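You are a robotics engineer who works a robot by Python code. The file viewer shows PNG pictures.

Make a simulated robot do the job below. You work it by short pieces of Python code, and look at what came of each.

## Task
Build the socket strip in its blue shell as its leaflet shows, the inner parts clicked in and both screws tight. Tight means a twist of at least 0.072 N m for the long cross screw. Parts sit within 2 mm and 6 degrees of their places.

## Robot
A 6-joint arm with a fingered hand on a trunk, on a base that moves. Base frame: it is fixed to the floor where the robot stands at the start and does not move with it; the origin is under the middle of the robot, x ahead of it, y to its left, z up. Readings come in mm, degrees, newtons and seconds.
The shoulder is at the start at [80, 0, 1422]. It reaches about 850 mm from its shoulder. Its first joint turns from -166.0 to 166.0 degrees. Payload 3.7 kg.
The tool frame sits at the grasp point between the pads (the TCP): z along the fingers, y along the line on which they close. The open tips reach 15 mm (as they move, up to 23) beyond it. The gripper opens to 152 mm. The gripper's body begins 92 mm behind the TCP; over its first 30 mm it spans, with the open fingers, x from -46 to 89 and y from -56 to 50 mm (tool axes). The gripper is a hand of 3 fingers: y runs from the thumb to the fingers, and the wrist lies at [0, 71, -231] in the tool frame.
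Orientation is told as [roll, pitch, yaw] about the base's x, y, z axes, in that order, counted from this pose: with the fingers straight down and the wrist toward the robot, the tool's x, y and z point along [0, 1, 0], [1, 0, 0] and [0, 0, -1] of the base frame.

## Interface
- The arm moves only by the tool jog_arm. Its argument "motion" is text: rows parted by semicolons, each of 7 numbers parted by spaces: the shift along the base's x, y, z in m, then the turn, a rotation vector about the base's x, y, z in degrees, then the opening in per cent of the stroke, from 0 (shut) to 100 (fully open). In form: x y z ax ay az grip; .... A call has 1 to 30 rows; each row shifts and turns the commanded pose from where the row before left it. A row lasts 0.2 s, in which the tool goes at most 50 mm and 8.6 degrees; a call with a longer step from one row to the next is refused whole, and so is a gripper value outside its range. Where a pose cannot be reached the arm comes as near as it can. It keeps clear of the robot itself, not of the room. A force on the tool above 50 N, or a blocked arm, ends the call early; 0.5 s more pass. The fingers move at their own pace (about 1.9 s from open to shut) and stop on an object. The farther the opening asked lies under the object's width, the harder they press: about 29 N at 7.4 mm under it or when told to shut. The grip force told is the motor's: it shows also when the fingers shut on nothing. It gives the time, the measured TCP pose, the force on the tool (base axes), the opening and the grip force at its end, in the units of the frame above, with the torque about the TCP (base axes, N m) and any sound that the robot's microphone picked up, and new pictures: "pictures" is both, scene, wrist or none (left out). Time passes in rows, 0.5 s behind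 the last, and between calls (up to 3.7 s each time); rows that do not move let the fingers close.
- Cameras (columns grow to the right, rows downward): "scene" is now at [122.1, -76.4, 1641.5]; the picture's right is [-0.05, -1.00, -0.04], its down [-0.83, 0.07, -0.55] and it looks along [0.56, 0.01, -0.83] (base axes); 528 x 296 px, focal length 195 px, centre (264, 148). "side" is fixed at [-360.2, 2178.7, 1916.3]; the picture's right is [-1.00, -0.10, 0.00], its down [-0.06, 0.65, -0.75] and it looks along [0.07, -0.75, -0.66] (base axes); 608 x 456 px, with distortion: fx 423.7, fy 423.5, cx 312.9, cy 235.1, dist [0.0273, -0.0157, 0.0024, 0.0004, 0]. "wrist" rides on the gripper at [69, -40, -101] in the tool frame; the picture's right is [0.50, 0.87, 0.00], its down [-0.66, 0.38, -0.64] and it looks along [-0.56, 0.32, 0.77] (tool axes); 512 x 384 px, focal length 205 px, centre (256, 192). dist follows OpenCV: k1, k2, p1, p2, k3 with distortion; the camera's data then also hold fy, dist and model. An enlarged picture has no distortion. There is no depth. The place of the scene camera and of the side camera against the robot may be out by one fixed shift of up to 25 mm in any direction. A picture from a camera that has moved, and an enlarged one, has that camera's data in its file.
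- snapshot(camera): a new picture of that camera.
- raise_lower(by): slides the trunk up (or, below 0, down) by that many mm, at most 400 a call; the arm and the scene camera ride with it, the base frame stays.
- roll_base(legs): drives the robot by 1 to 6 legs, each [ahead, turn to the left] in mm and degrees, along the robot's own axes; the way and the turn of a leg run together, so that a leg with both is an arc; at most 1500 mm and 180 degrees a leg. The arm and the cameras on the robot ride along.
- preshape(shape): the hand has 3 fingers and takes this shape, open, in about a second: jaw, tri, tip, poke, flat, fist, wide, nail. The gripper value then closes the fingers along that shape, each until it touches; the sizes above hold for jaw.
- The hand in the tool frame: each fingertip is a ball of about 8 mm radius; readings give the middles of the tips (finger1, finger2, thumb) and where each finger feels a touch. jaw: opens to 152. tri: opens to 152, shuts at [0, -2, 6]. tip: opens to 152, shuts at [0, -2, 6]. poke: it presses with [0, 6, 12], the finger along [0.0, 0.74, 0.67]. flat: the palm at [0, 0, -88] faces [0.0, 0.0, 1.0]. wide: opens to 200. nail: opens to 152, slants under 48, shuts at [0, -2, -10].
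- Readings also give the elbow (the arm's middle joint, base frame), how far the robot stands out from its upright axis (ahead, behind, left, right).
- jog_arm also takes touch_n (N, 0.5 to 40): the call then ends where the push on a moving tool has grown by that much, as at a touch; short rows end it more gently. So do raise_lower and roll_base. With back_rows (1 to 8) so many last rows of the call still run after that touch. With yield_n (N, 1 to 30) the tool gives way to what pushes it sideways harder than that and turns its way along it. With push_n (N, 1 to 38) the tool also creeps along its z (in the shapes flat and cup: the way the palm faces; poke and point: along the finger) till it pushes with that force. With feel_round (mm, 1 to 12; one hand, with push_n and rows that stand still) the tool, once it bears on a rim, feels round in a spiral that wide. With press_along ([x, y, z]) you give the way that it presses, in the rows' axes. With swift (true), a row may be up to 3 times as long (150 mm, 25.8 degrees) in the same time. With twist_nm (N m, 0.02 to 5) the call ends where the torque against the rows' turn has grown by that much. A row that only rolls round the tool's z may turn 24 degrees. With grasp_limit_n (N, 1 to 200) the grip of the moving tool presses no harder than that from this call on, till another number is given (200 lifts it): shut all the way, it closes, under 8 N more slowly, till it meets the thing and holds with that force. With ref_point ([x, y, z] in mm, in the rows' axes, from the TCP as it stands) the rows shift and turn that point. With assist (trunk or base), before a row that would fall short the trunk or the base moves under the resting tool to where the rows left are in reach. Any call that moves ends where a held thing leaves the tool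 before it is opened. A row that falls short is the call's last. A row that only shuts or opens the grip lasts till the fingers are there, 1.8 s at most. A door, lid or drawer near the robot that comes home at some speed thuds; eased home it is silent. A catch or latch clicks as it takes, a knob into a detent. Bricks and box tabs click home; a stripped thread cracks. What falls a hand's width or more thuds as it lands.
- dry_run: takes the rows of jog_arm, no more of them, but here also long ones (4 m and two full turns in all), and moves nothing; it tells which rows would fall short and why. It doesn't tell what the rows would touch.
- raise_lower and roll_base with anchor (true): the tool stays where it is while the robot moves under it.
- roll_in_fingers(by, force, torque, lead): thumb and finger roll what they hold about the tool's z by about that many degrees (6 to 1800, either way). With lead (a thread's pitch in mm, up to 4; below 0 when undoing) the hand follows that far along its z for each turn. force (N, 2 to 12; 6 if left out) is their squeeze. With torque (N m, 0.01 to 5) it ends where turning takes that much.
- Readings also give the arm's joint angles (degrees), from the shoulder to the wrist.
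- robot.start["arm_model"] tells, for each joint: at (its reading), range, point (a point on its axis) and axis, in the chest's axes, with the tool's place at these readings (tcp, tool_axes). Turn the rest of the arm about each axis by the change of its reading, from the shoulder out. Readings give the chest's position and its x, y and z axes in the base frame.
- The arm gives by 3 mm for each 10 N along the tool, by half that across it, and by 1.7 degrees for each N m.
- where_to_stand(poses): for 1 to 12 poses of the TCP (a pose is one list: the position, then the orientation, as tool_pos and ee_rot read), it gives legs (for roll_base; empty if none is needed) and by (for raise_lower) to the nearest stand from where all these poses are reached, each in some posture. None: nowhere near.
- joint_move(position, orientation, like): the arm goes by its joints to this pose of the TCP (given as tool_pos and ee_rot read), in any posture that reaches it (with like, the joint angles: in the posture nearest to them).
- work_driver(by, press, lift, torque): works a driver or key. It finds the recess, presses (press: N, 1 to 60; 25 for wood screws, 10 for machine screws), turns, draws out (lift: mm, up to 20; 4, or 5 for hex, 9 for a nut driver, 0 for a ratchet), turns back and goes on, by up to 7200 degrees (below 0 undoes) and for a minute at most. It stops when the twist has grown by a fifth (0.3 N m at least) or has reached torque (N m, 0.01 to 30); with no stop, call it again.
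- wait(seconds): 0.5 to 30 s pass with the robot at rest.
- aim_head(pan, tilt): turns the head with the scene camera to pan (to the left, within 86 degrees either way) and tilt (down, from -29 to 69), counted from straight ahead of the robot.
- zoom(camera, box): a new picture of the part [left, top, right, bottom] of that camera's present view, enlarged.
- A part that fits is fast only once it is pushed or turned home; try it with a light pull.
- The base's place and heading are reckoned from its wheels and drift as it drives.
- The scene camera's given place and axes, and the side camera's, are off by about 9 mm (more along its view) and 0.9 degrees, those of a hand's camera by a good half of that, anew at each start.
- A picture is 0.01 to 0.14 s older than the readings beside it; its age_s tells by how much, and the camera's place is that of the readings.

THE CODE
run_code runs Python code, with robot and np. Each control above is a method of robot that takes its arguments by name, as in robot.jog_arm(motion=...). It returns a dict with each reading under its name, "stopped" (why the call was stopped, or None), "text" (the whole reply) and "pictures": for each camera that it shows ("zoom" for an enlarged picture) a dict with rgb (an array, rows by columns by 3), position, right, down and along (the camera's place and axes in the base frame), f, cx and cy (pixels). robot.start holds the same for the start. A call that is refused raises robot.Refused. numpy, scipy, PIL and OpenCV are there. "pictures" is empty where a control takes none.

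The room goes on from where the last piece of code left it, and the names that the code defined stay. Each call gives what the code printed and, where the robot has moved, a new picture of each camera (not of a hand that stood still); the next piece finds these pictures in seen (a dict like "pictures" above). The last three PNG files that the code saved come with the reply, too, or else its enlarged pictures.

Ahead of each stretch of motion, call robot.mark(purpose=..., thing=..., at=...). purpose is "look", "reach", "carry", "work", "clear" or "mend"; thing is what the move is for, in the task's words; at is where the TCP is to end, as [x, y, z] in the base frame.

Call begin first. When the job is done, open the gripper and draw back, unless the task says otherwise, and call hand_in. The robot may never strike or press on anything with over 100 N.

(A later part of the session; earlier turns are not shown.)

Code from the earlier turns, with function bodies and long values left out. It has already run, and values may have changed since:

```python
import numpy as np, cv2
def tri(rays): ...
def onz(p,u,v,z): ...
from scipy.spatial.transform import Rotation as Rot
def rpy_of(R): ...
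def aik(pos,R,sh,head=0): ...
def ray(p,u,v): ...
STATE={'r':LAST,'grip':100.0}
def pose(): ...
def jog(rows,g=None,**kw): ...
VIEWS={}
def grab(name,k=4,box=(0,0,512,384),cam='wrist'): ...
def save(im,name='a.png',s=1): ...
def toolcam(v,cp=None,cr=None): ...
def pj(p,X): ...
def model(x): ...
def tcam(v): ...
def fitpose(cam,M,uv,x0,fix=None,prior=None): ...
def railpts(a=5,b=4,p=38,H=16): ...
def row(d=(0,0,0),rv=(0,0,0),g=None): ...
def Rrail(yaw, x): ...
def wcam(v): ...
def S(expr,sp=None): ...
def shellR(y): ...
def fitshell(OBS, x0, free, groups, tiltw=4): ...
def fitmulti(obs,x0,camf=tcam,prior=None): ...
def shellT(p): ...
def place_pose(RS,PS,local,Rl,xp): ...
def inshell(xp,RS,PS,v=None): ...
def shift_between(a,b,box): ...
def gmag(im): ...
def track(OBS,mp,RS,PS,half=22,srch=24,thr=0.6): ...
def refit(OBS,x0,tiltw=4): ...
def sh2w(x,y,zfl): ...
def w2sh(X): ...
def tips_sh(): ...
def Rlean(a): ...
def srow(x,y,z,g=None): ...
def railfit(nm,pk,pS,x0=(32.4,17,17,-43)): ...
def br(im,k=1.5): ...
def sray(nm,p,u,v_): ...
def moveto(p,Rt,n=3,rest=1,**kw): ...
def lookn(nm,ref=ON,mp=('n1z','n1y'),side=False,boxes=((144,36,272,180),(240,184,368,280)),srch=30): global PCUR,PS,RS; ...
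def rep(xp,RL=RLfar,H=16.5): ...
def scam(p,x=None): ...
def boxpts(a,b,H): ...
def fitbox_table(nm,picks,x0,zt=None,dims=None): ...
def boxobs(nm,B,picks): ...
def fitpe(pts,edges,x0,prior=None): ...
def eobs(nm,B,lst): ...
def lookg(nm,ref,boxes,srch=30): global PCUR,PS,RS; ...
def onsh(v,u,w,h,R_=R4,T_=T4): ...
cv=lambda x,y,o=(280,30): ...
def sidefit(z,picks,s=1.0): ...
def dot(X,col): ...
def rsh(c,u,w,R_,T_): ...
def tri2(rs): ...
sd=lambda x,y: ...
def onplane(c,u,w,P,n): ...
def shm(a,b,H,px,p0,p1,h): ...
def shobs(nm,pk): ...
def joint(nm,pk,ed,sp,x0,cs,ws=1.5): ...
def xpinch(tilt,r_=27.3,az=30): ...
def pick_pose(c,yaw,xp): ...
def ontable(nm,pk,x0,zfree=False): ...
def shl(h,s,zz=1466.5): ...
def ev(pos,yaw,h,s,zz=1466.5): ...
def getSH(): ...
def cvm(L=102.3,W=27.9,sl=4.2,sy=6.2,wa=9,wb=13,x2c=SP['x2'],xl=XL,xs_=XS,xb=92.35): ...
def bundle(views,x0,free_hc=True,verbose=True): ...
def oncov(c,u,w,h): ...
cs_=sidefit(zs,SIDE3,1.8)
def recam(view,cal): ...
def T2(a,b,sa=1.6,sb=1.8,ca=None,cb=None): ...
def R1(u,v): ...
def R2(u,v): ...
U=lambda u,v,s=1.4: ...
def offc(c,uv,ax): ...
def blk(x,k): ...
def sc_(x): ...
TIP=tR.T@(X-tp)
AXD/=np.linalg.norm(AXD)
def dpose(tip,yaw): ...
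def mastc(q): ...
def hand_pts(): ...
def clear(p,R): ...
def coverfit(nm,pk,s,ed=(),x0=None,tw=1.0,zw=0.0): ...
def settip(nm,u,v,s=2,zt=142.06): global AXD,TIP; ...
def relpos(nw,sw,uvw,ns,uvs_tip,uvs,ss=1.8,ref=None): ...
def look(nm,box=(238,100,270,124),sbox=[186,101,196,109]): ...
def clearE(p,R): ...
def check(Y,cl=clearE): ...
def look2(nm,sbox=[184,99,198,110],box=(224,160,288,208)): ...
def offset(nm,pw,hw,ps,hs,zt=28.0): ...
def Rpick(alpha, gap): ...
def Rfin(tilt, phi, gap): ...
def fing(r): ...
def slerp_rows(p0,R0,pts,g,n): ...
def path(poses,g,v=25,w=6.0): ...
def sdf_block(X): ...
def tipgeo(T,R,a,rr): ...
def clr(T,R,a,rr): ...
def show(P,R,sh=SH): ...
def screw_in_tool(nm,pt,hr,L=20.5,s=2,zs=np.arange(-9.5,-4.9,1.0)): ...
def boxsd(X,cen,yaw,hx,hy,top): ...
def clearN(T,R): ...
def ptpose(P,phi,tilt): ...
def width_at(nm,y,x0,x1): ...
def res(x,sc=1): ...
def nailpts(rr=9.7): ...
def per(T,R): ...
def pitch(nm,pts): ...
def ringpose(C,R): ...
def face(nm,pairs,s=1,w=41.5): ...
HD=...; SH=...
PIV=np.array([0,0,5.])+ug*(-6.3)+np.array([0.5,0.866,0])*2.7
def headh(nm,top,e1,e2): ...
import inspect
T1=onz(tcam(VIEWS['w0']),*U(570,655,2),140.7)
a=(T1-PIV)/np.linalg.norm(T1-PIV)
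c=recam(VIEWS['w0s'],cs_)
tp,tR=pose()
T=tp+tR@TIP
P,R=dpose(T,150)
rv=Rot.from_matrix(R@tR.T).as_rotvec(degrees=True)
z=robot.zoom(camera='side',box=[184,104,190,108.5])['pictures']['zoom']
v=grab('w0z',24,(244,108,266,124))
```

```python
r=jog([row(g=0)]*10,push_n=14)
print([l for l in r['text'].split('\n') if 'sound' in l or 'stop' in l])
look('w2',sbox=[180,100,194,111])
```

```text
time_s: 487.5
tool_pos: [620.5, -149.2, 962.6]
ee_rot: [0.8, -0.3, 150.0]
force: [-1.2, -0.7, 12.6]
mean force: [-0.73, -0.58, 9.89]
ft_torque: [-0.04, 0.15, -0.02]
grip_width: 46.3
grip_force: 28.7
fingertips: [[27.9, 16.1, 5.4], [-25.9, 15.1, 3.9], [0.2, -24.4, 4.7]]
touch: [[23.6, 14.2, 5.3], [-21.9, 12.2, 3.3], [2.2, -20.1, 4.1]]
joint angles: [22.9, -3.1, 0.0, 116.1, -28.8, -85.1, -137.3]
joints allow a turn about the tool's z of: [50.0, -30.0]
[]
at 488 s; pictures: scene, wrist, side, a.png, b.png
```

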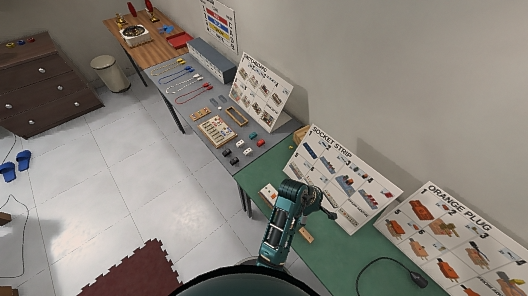

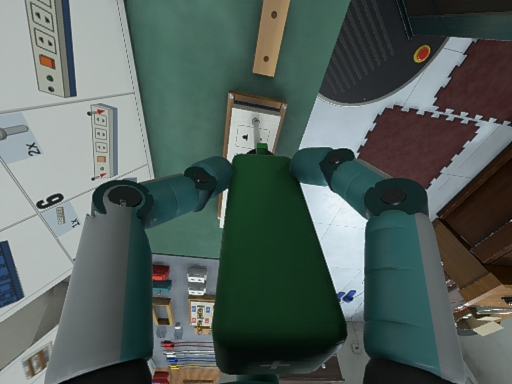

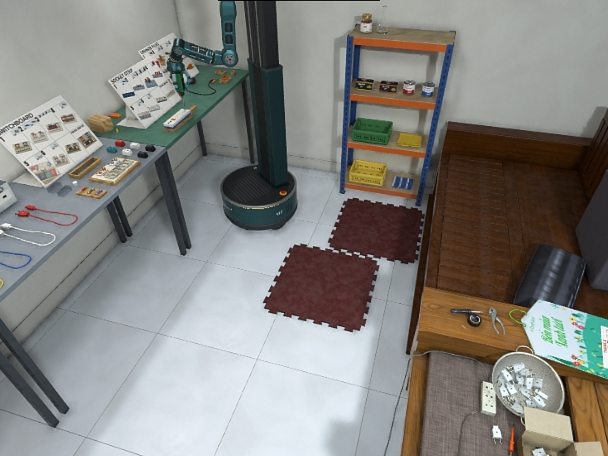

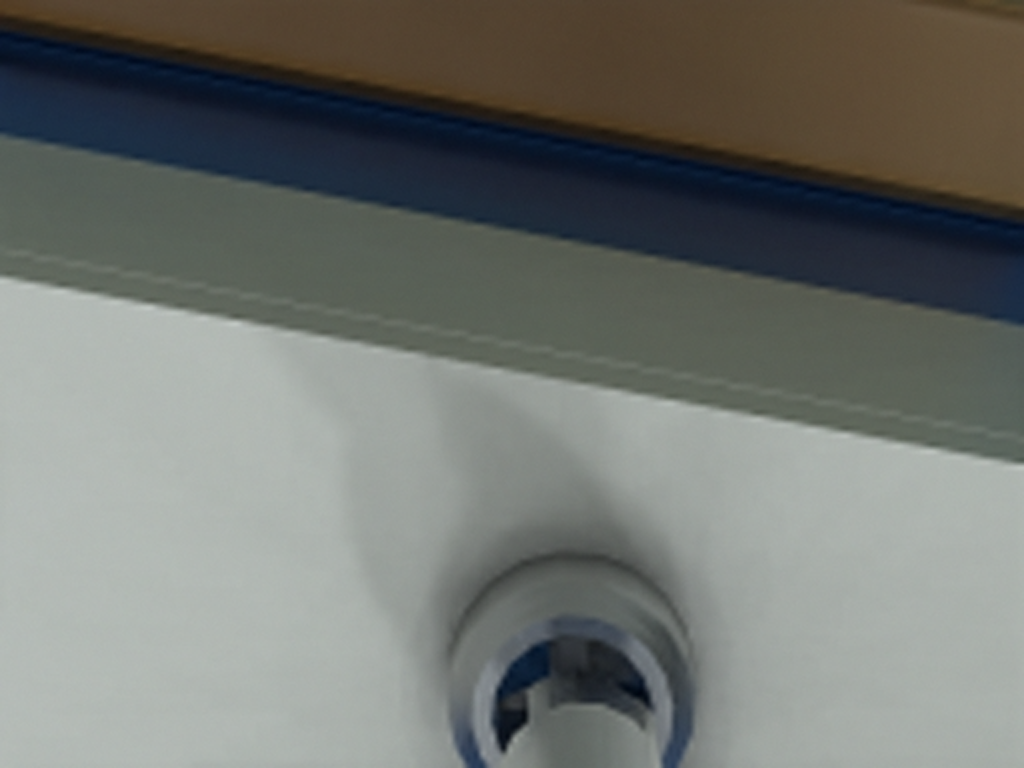

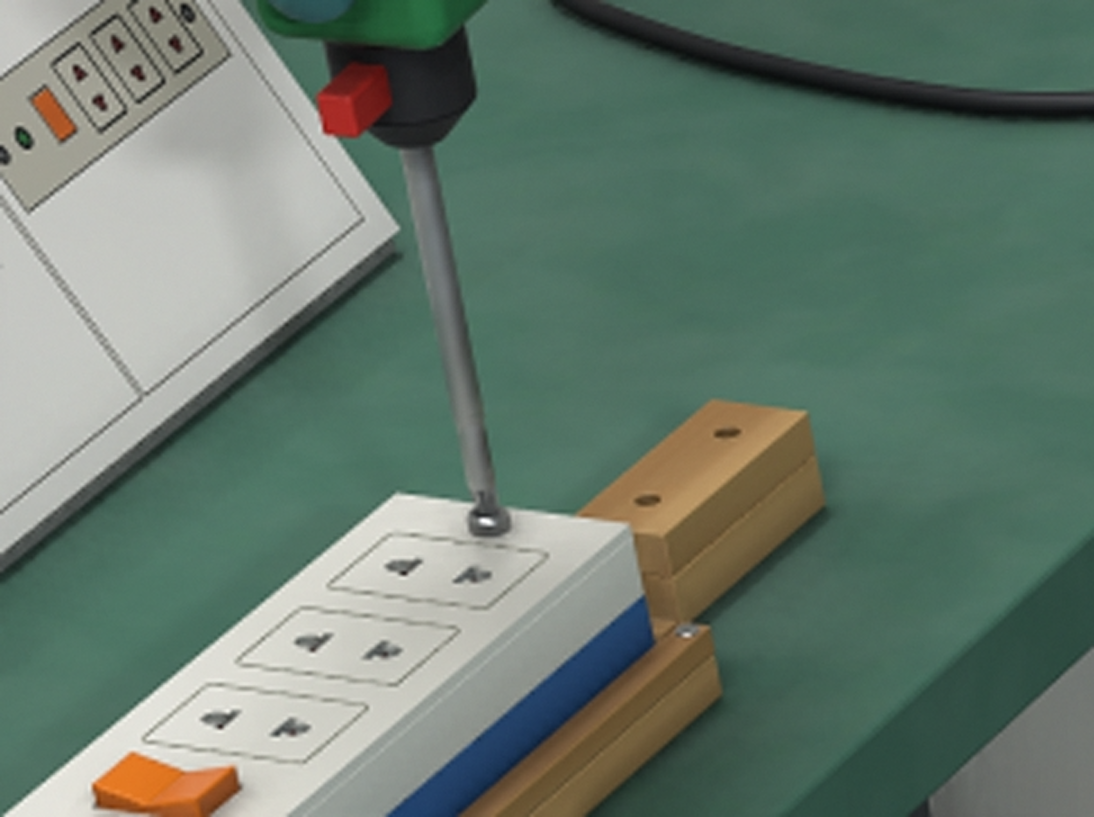

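```python
ims=[]
v=grab('w3',16,(240,110,272,134));ims.append(v['rgb'])
for i in range(3):
    r=robot.wait(seconds=0.5);STATE['r']=r
    print([l for l in r['text'].split('\n') if l.startswith(('time','tool_pos','force','mean','ft_','sound','stop'))])
    v=grab('w3',16,(240,110,272,134));ims.append(v['rgb'])
save(np.vstack([np.hstack(ims[:2]),np.hstack(ims[2:])]),'a.png',1.2)
```

```text
['time_s: 490.8', 'tool_pos: [620.4, -149.2, 962.2]', 'force: [-1.5, -0.5, 11.9]', 'mean force: [-1.05, -0.85, 11.84]', 'ft_torque: [-0.03, 0.11, 0.03]']
['time_s: 491.3', 'tool_pos: [620.0, -149.3, 961.6]', 'force: [-1.9, -0.7, 12.3]', 'mean force: [-0.74, -0.49, 11.29]', 'ft_torque: [-0.04, 0.13, 0.04]']
['time_s: 491.9', 'tool_pos: [619.9, -149.3, 961.5]', 'force: [-0.7, 0.1, 11.8]', 'mean force: [-1.13, -1.03, 11.94]', 'ft_torque: [0.0, 0.09, 0.04]']
at 492 s; pictures: scene, wrist, side, a.png
```

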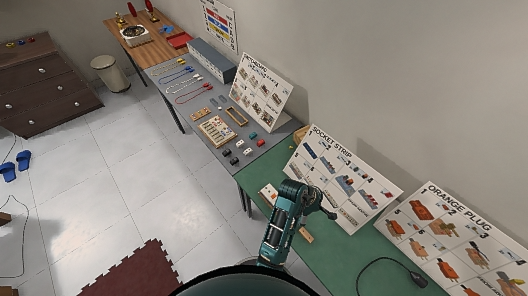

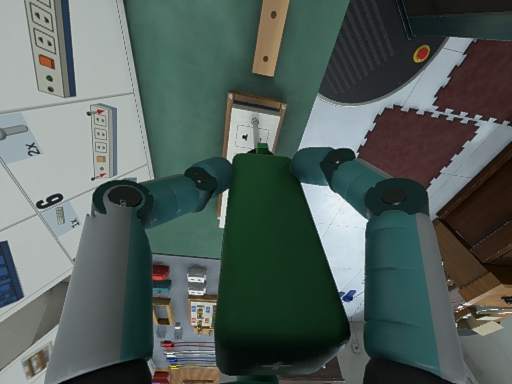

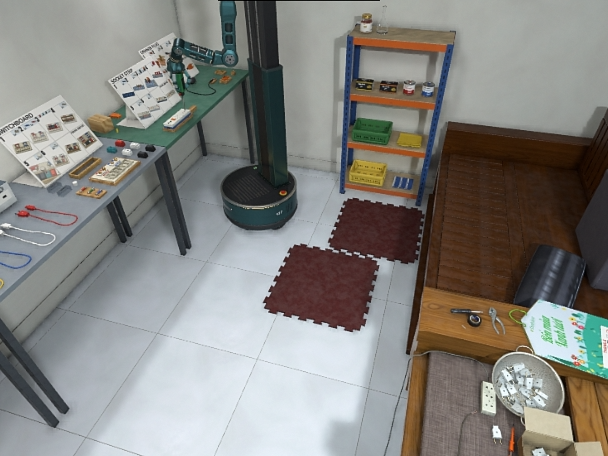

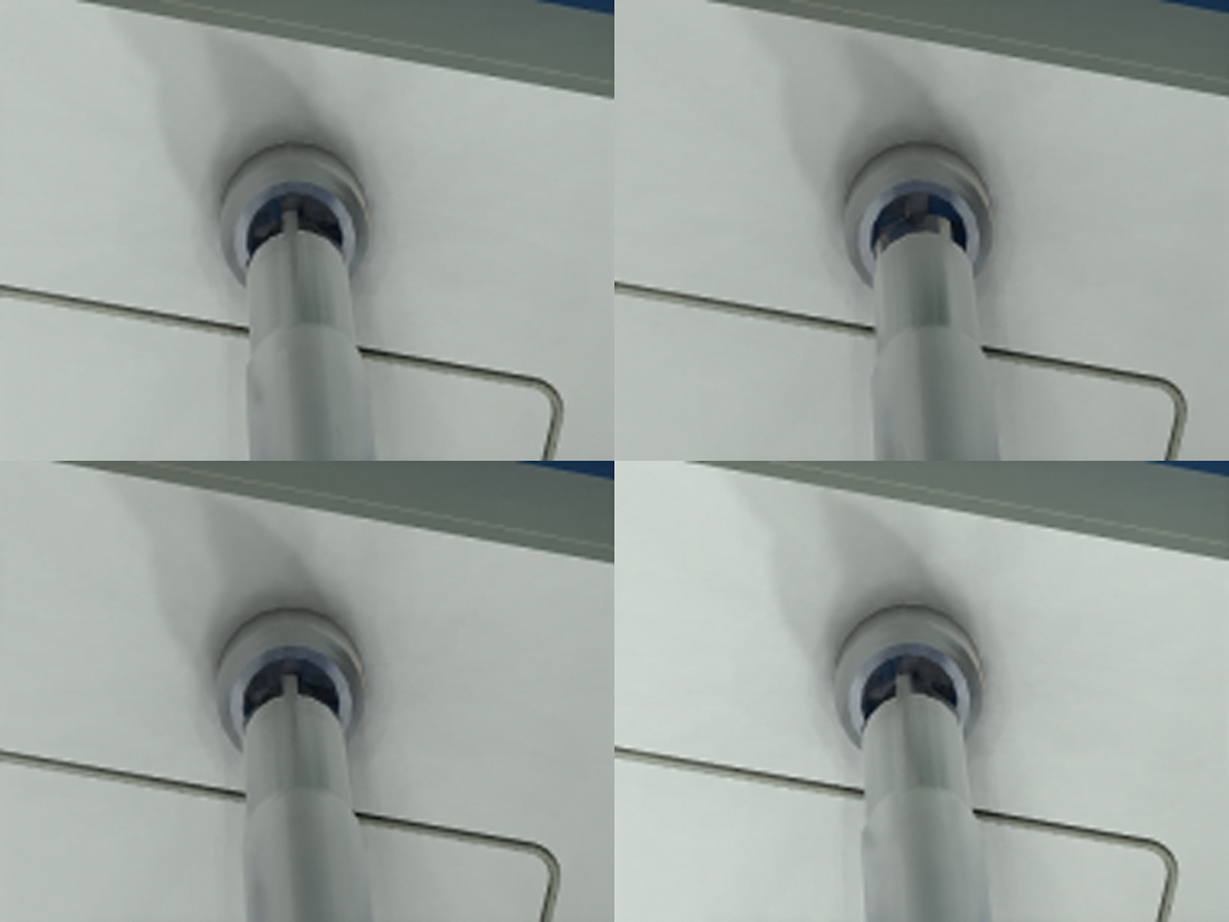

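```python
r=jog([row((0,0,1.5),g=0)]*2+[row(g=0)]*3)
print([l for l in r['text'].split('\n') if 'sound' in l or 'stop' in l])
look('w4',box=(240,110,272,134),sbox=[184,104,190,108.5])
```

```text
time_s: 495.0
tool_pos: [619.4, -147.9, 962.0]
ee_rot: [0.8, -0.6, 150.1]
force: [-0.1, -0.7, 6.7]
mean force: [-0.75, -0.61, 5.52]
ft_torque: [-0.03, 0.07, 0.04]
grip_width: 46.7
grip_force: 29.6
fingertips: [[29.6, 17.3, 5.0], [-25.9, 15.1, 3.9], [0.2, -24.4, 4.7]]
touch: [[23.8, 14.9, 5.1], [-20.5, 13.3, 4.1], [1.8, -18.7, 3.6]]
joint angles: [22.9, -3.2, 0.0, 116.2, -28.7, -85.3, -137.3]
joints allow a turn about the tool's z of: [50.0, -30.0]
[]
at 496 s; pictures: scene, wrist, side, a.png, b.png
```

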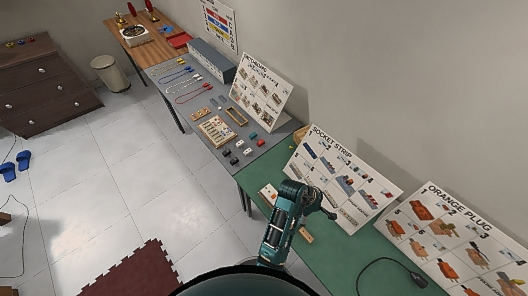

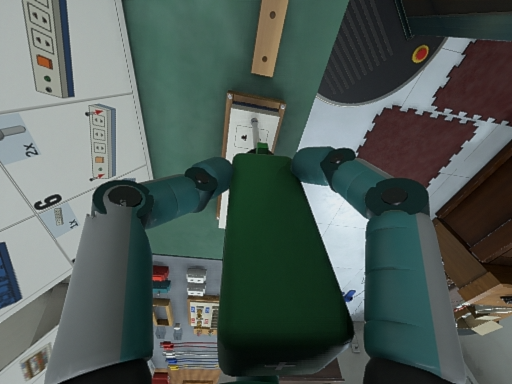

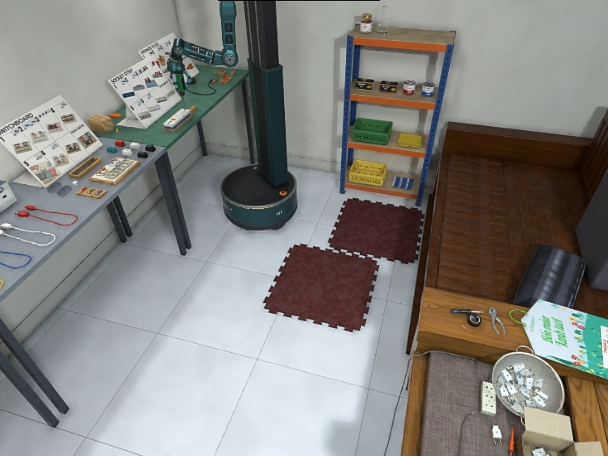

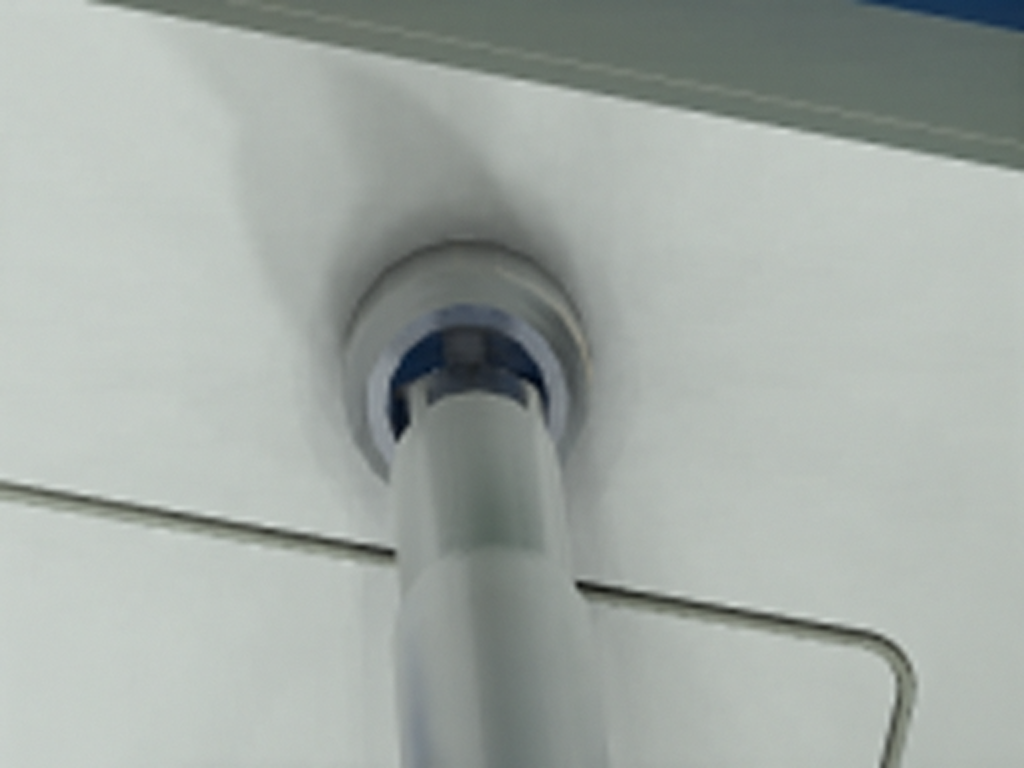

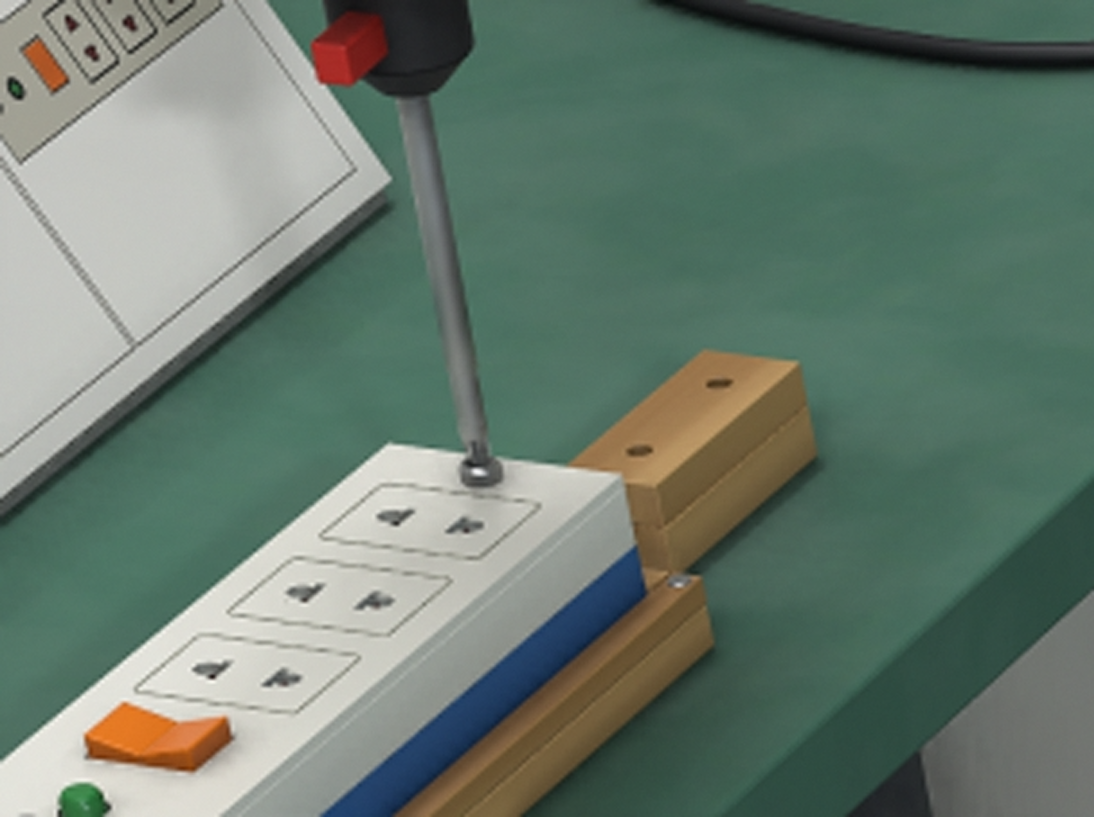

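```python
ims=[VIEWS['w4']['rgb']]
v=grab('w5',16,(240,110,272,134));ims.append(v['rgb'])
save(np.hstack(ims),'a.png',1.2)
print([k for k in VIEWS.keys()][-60:])
```

```text
['n7s', 'n7w', 'n8', 'n8s', 'n9', 'n9s', 'n9w', 'n10', 'n10s', 'n11', 'n11s', 'p0', 'p0s', 'p1', 'p1s', 'p2', 'p2s', 'p3', 'p3s', 'p4', 'p5', 'p5s', 'q0', 'q0s', 'q0w', 'q1', 'q1s', 'q1h', 'q2', 'q2s', 'q2h', 'q3', 'q3s', 'q3h', 'q4', 'q4s', 'q5', 'q5s', 'u0', 'u1', 'u2', 'u3', 'u3z', 'u3zs', 'v0', 'v0t', 'v1', 'v1s', 'v1w', 'v2', 'v2s', 'v3', 'v3s', 'w0s', 'w0w', 'w0z', 'w1s', 'w2s', 'w4s', 'w5']
at 498 s; pictures: a.png
```

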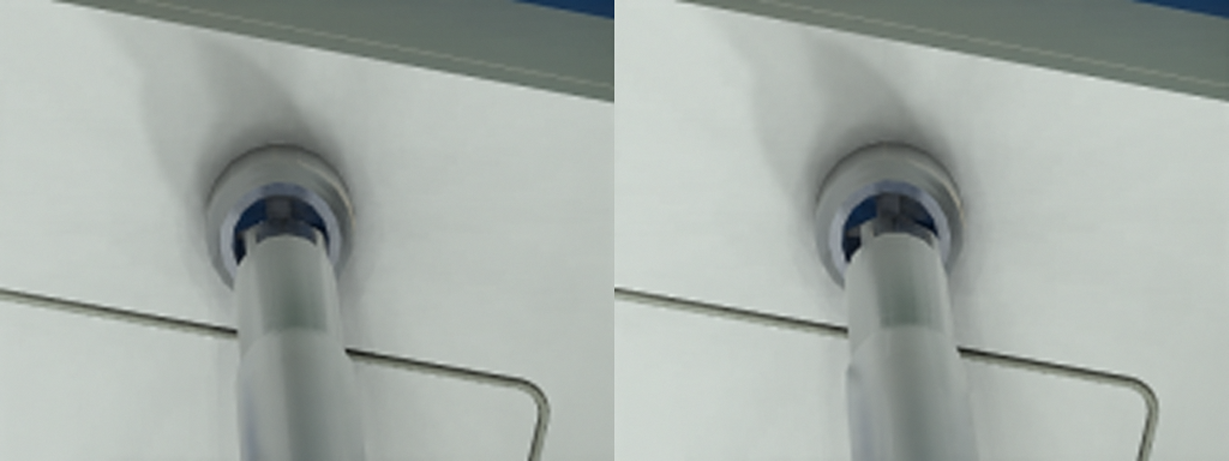

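```python
r=jog([row((0,0,3),g=0)]*3+[row(g=0)]*3)
print([l for l in r['text'].split('\n') if 'sound' in l or 'stop' in l])
look('w6',box=(240,110,272,134),sbox=[184,104,190,108.5])
```

```text
time_s: 501.0
tool_pos: [620.2, -149.8, 967.0]
ee_rot: [0.9, -0.6, 150.0]
force: [0.5, -0.2, -2.6]
mean force: [0.36, -0.25, -3.17]
ft_torque: [-0.02, -0.01, -0.03]
grip_width: 46.4
grip_force: 29.5
fingertips: [[29.6, 17.3, 5.0], [-24.7, 15.5, 4.2], [0.0, -23.1, 3.1]]
touch: [[25.5, 15.3, 5.2], [-20.9, 12.9, 4.1], [1.5, -18.6, 4.1]]
joint angles: [22.9, -2.8, 0.0, 117.3, -28.7, -86.5, -138.0]
joints allow a turn about the tool's z of: [50.0, -30.0]
[]
at 501 s; pictures: scene, wrist, side, a.png, b.png
```

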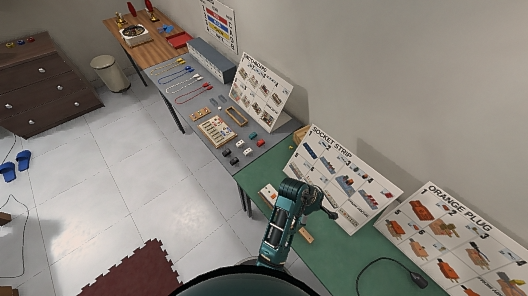

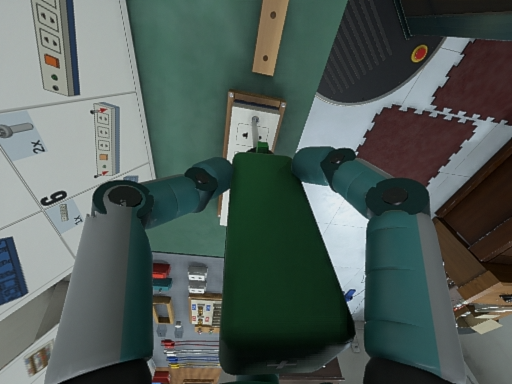

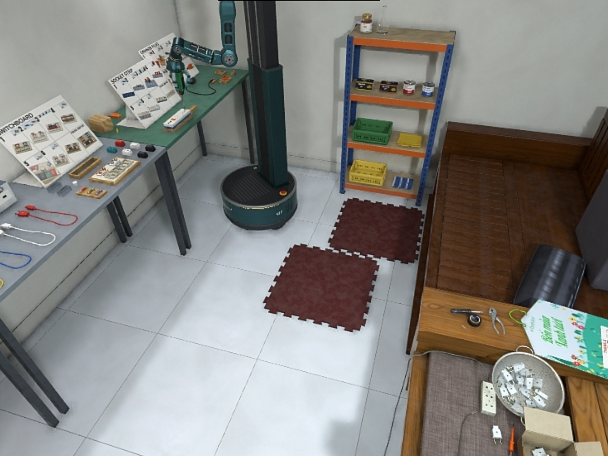

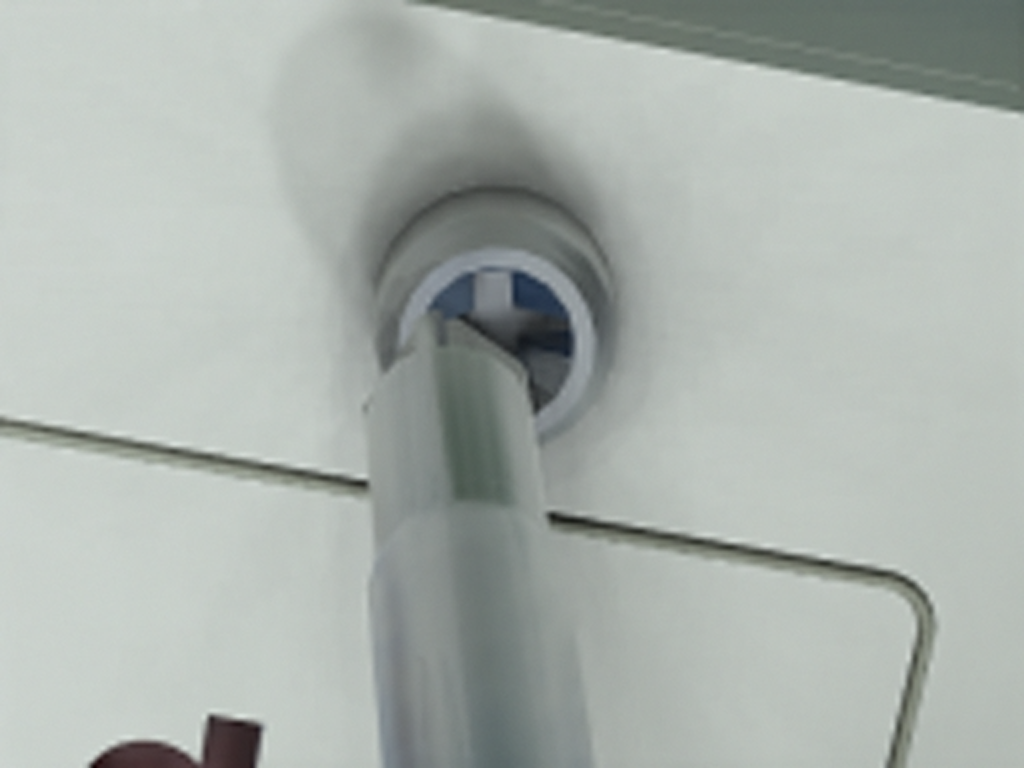

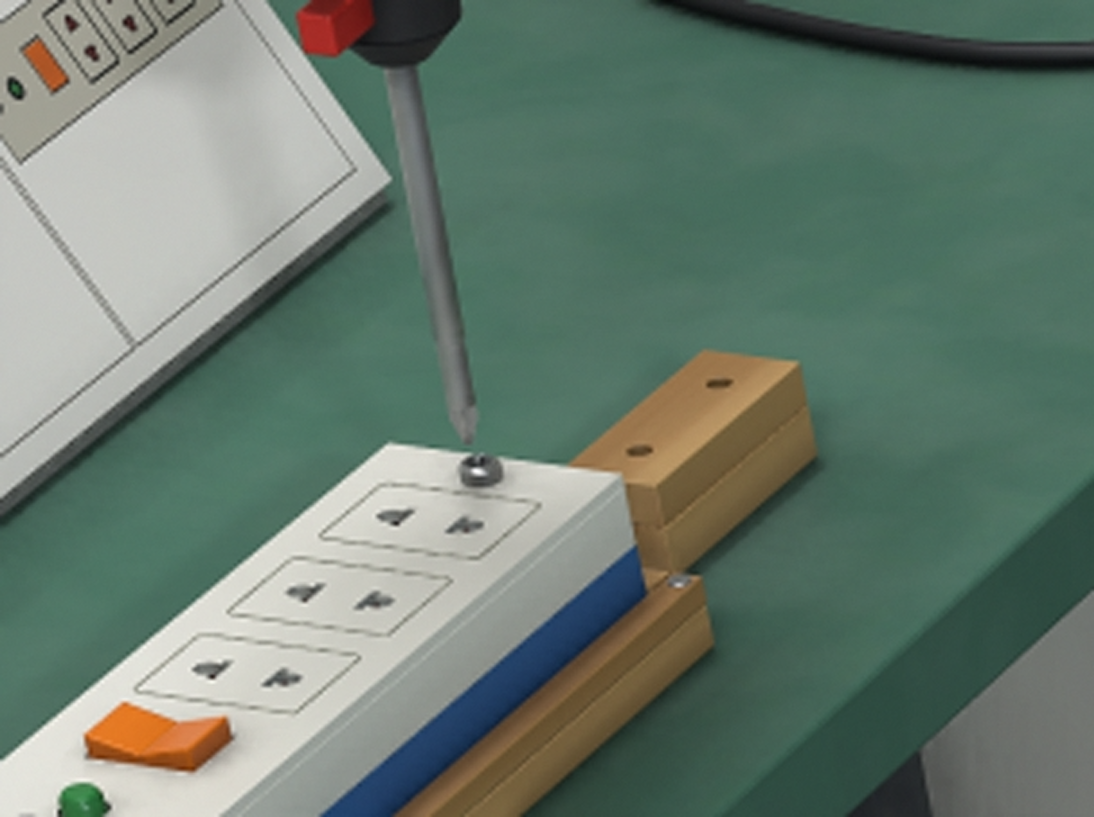

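```python
def crop(nm,cx,cy,h=110):
    im=VIEWS[nm]['rgb'];im=np.pad(im,((h,h),(h,h),(0,0)));return cv2.resize(im[cy:cy+2*h,cx:cx+2*h],None,fx=2.2,fy=2.2,interpolation=cv2.INTER_CUBIC)
for n in ('v0','v1','v2','v3','v0t'): print(n,VIEWS[n]['rgb'].shape,VIEWS[n]['f'],VIEWS[n]['tp'])
save(np.vstack([np.hstack([VIEWS['v1']['rgb'][:384,:512],VIEWS['v2']['rgb'][:384,:512]]),np.hstack([VIEWS['v3']['rgb'][:384,:512],VIEWS['w6']['rgb'][:384,:512]])]),'a.png',1.3)
save(np.hstack([VIEWS['v2s']['rgb'],VIEWS['v3s']['rgb']]),'b.png',1.2)
```

```text
v0 (768, 1024, 3) 819.8 [ 653.   -56.6 1024.1]
v1 (384, 512, 3) 3279.3 [ 621.3 -148.2  980.7]
v2 (384, 512, 3) 3279.3 [ 621.9 -148.9  974. ]
v3 (384, 512, 3) 3279.3 [ 625.7 -141.6  963.6]
v0t (384, 512, 3) 3279.3 [ 653.   -56.6 1024.1]
at 501 s; pictures: a.png, b.png
```

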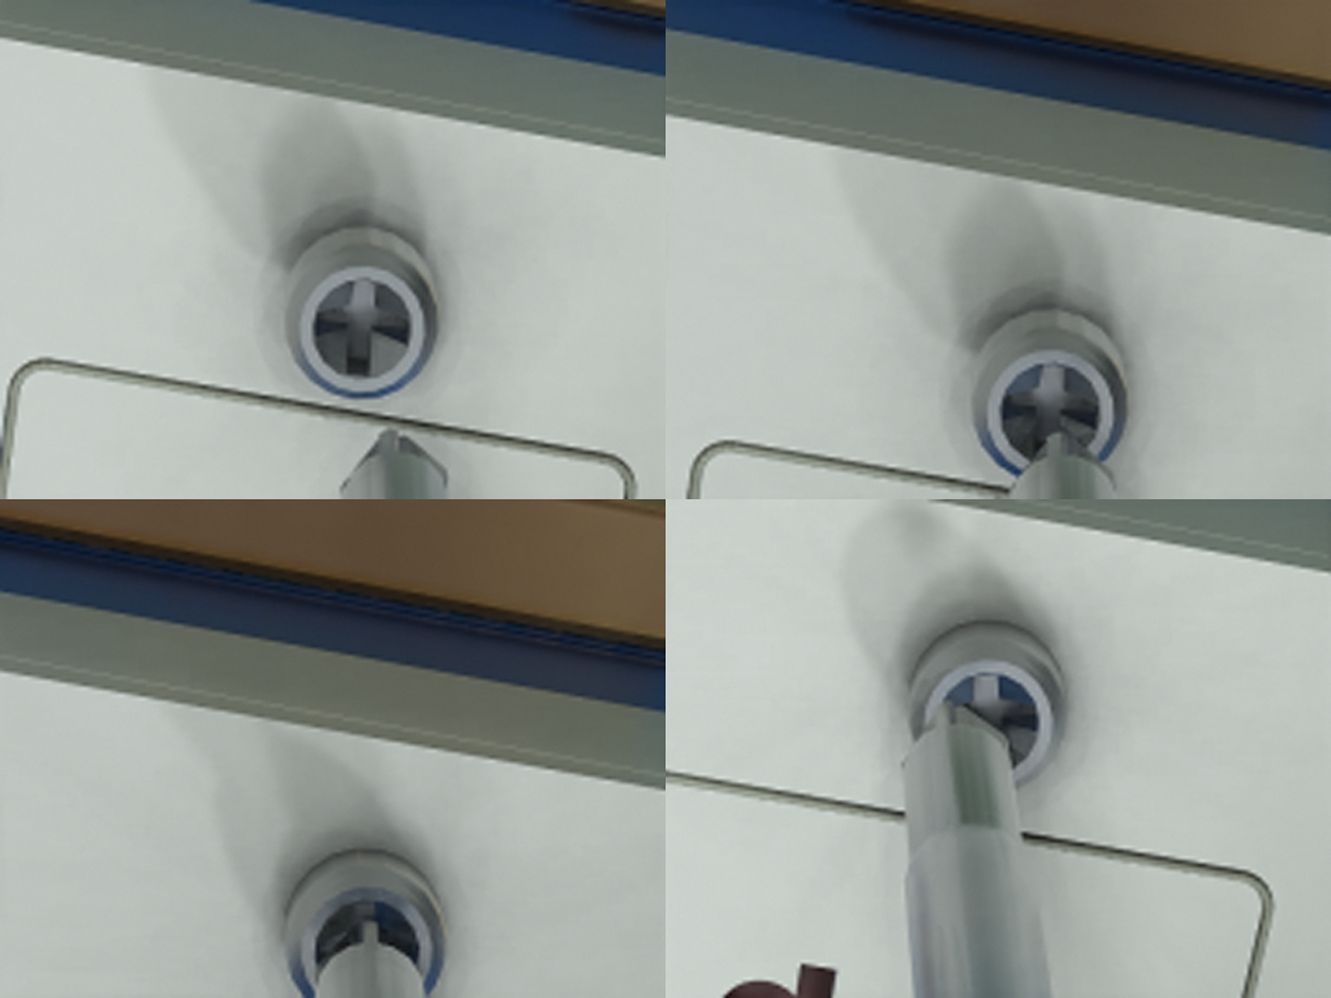

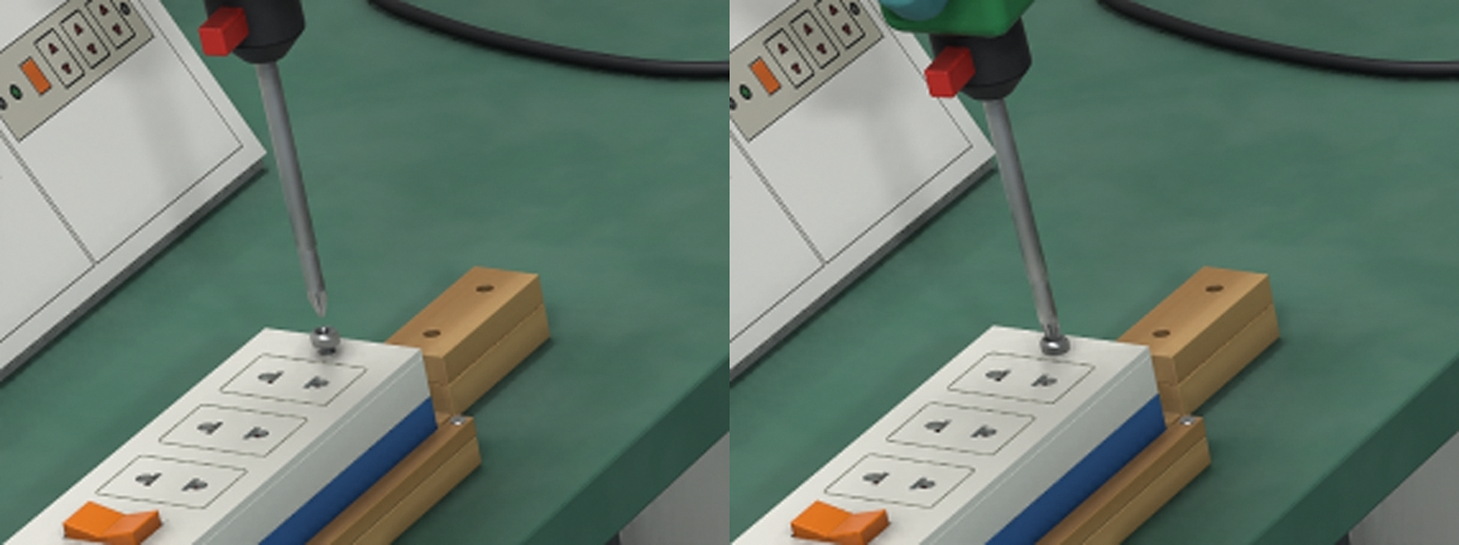

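```python
v=grab('w6m',8,(224,104,288,152));save(v['rgb'],'a.png',2)
z=robot.zoom(camera='side',box=[160,70,210,112])['pictures']['zoom'];VIEWS['w6ms']=z;save(z['rgb'],'b.png',1.8)
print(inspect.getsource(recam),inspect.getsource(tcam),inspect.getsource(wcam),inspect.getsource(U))
```

```text
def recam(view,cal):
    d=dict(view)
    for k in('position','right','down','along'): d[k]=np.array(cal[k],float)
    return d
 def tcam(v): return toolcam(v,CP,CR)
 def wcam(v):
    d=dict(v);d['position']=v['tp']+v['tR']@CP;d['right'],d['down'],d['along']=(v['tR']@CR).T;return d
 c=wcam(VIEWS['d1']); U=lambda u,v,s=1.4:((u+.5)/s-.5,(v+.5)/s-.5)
at 501 s; pictures: a.png, b.png
```

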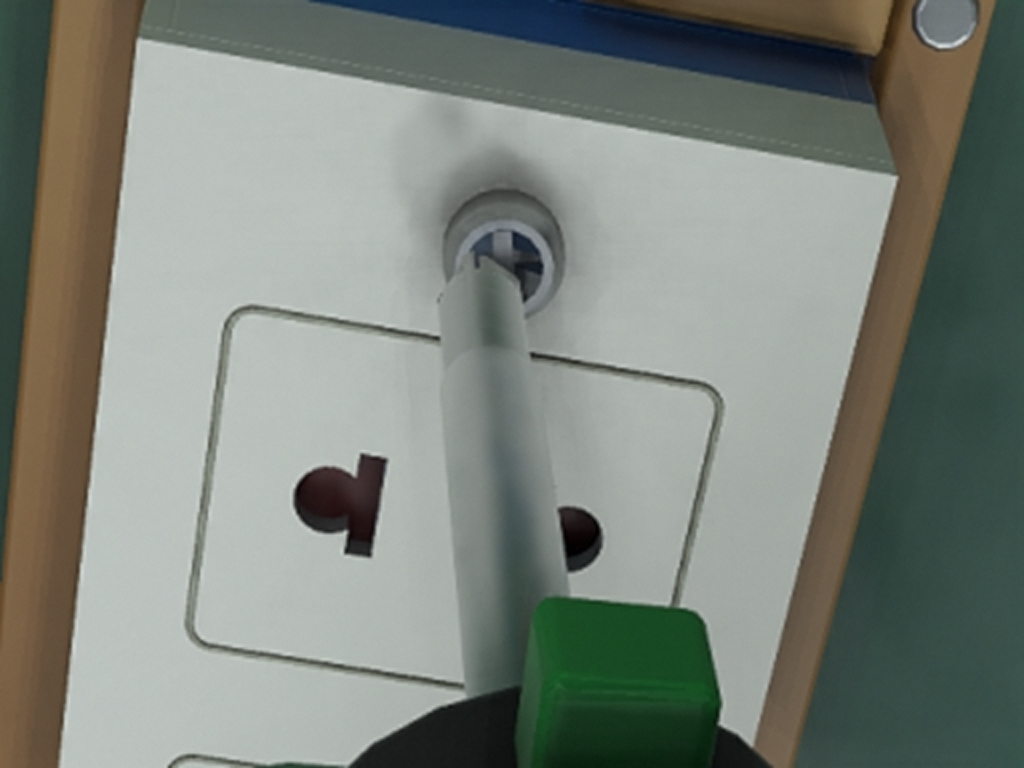

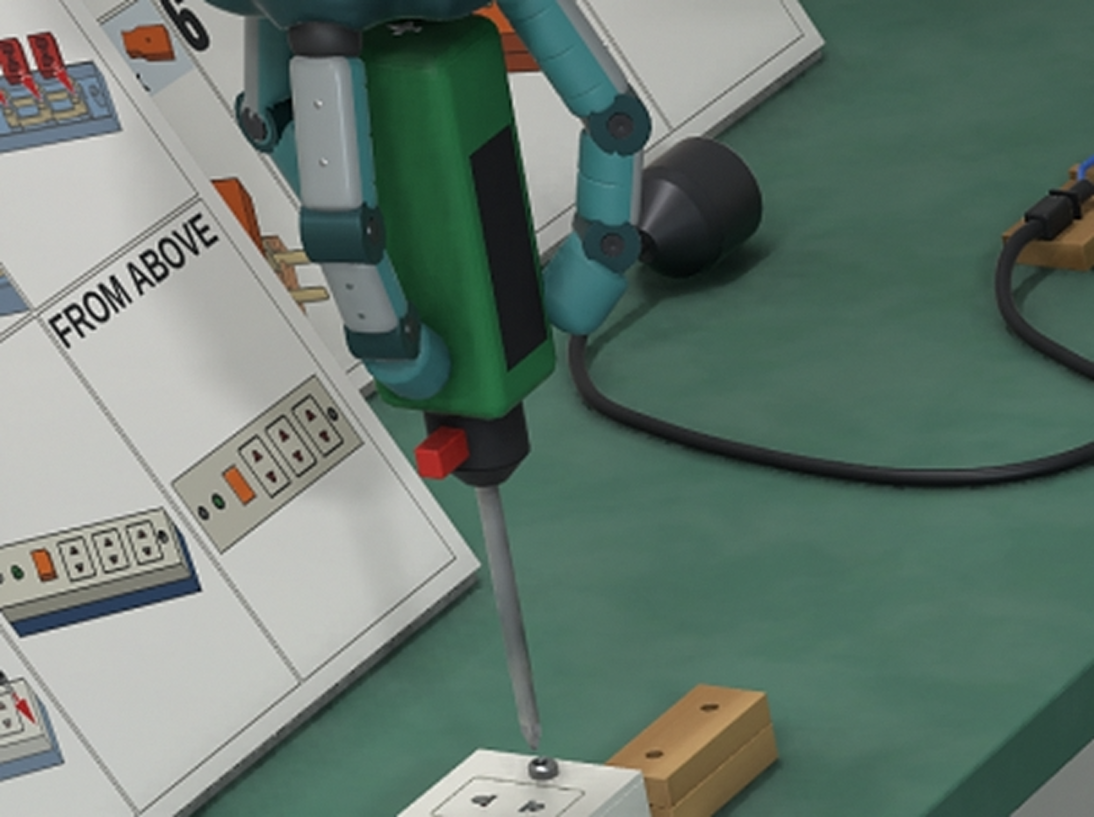

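```python
v=grab('w6t',8,(250,336,314,384));save(v['rgb'],'a.png',2)
```

```text
at 501 s; pictures: a.png
```

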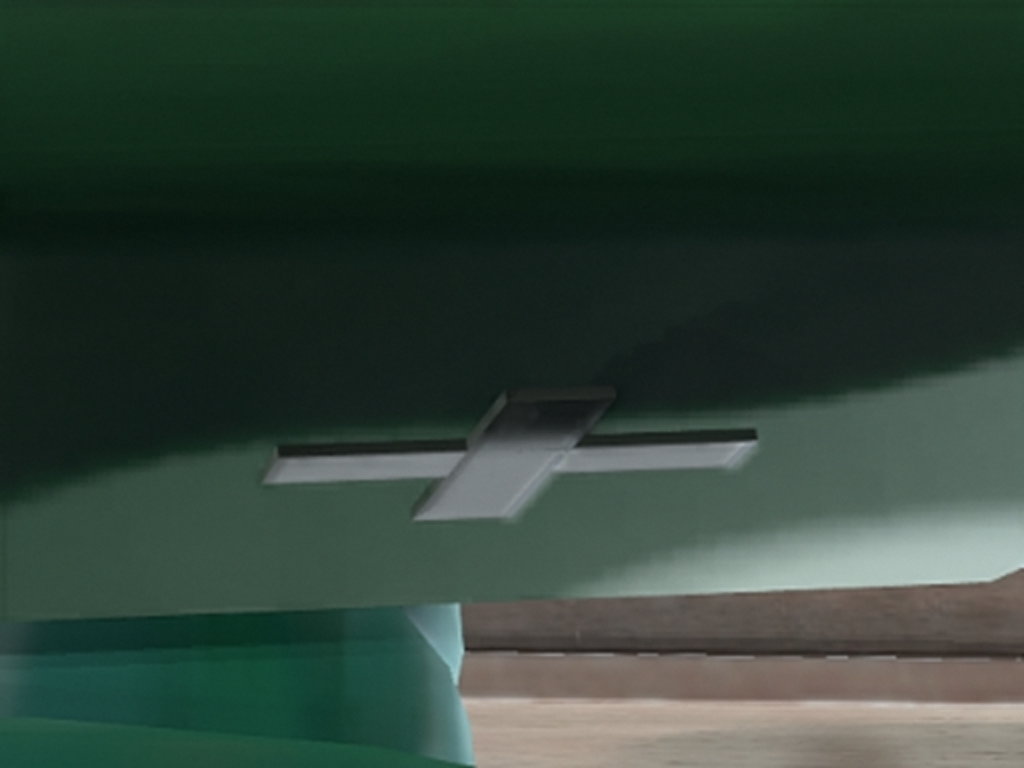

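```python
tp,tR=pose()
def axis_est(nm,tip_px,nmt,top_px,ns,stip,stop,zt=140.7):
    tp,tR=VIEWS[nm]['tp'],VIEWS[nm]['tR']
    Tt=onz(tcam(VIEWS[nm]),*U(*tip_px,2),zt);T=tp+tR@Tt
    c=recam(VIEWS[ns],cs_);o,d=ray(c,*U(*stip,1.8));c['position']=c['position']+(T-(o+d*((T-o)@d)))
    X,e=tri([ray(wcam(VIEWS[nmt]),*U(*top_px,2)),ray(c,*U(*stop,1.8))])
    Xt=tR.T@(X-tp);print('tip',Tt.round(2),'top',Xt.round(2),e,'len',np.linalg.norm(Xt-Tt).round(1))
    a=(T-X)/np.linalg.norm(T-X);print('axis base',a.round(4),'deg',np.degrees(a[:2]).round(2),'tool',np.degrees((tR.T@a)[:2]).round(2))
    return Tt,Xt,c
Tt,Xt,c=axis_est('w6',(446,334),'w6t',(512,462),'w6ms',(536,750),(405,27))
X,e=tri([ray(wcam(VIEWS['w6']),*U(496,345,2)),ray(c,*U(542,763,1.8))]);print('head',X.round(2),e,'minus tip',(X-(tp+tR@Tt)).round(2))
print([ (n,VIEWS[n]['tp'].round(0),VIEWS[n]['f']) for n in ('u0','u1','u2','u3','u3z','v1w')])
```

```text
tip [ -7.49   1.59 140.7 ] top [ -3.54  13.41 -80.6 ] [0.8, 0.8] len 221.7
axis base [ 0.04 -0.02 -1.  ] deg [ 2.19 -1.12] tool [-1.02 -3.06]
head [ 618.36 -142.01  822.87] [0.1, 0.1] minus tip [-1.82  1.69 -3.36]
[('u0', array([1038.,   65., 1051.]), 819.8), ('u1', array([1033.,   63.,  927.]), 819.8), ('u2', array([1036.,   62.,  926.]), 819.8), ('u3', array([1037.,   61., 1009.]), 819.8), ('u3z', array([1037.,   61., 1009.]), 3279.3), ('v1w', array([ 621., -148.,  981.]), 819.8)]
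at 501 s; pictures: none, as the robot has not moved
```

```python
TIP=Tt.copy();TOP=Xt.copy();AXD=(TIP-TOP)/np.linalg.norm(TIP-TOP)
def upright_rv(dyaw=0):
    tp,tR=pose();a=tR@AXD;R1=Rot.from_rotvec(np.cross(a,[0,0,-1.]))
    return (Rot.from_euler('z',dyaw,degrees=True)*R1).as_rotvec(degrees=True)
def tipmove(d,rv=(0,0,0),n=3,still=2,dry=False,**kw):
    tp,tR=pose();d=np.array(d,float);rv=np.array(rv,float)
    if dry:
        R2=Rot.from_rotvec(rv,degrees=True).as_matrix()@tR;P2=tp+tR@TIP+d-R2@TIP
        print(P2.round(1),rpy_of(R2).round(1),robot.dry_run(motion='; '.join([row((P2-tp)/n,rv/n,0)]*n))['text'].split('\n')[0]);return P2
    return jog([row(d/n,rv/n,0)]*n+[row(g=0)]*still,ref_point=[float(x) for x in tR@TIP],**kw)
rv=upright_rv(-15);d=np.array([-1.82,1.69,-1.0])
P2=tipmove(d,rv,4,dry=True)
q,m=aik(P2,Rot.from_rotvec(rv,degrees=True).as_matrix()@tR,SH,HD);print(q.round(0),m,mastc(q))
```

```text
[ 621.3 -152.   965.7] [  1.   -3.1 135. ] every row is in reach
[  24.    1.    0.  114.  -33.  -95. -127.] 20.08838674182796 125.08931806812541
at 501 s; pictures: scene, wrist, side
```

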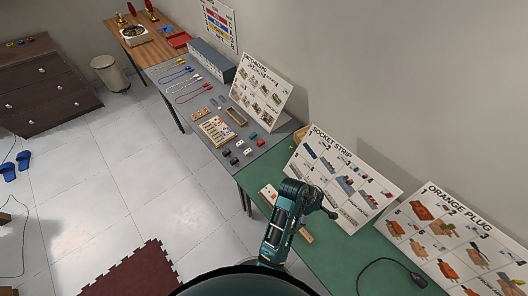

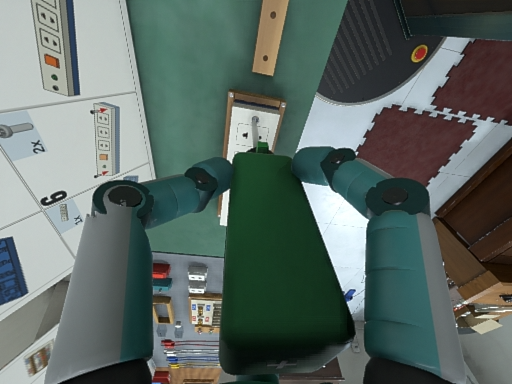

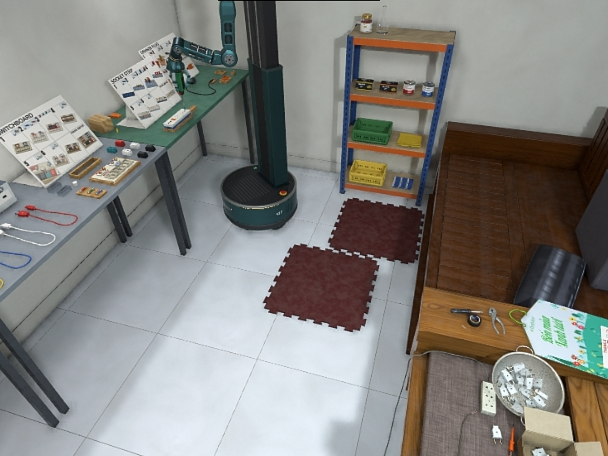

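```python
robot.mark(purpose='mend',thing='right cross screw: seat the skipping bit squarely in its recess',at=[float(x) for x in P2])
r=tipmove(d,rv,4)
look('w7',box=(240,110,272,134),sbox=[184,104,190,108.5])
```

```text
time_s: 502.7
tool_pos: [620.1, -151.4, 966.7]
ee_rot: [1.2, -3.1, 134.8]
force: [0.5, 0.2, -3.1]
mean force: [0.15, -0.17, -3.38]
ft_torque: [-0.02, -0.06, 0.0]
grip_width: 46.4
grip_force: 28.7
fingertips: [[28.6, 17.5, 6.7], [-24.7, 15.5, 4.2], [0.0, -23.1, 3.1]]
touch: [[24.9, 15.0, 5.4], [-21.5, 12.9, 3.8], [1.9, -18.8, 4.2]]
joint angles: [23.2, 0.6, 0.0, 113.8, -32.8, -95.3, -126.5]
joints allow a turn about the tool's z of: [30.0, -40.0]
at 503 s; pictures: scene, wrist, side, a.png, b.png
```

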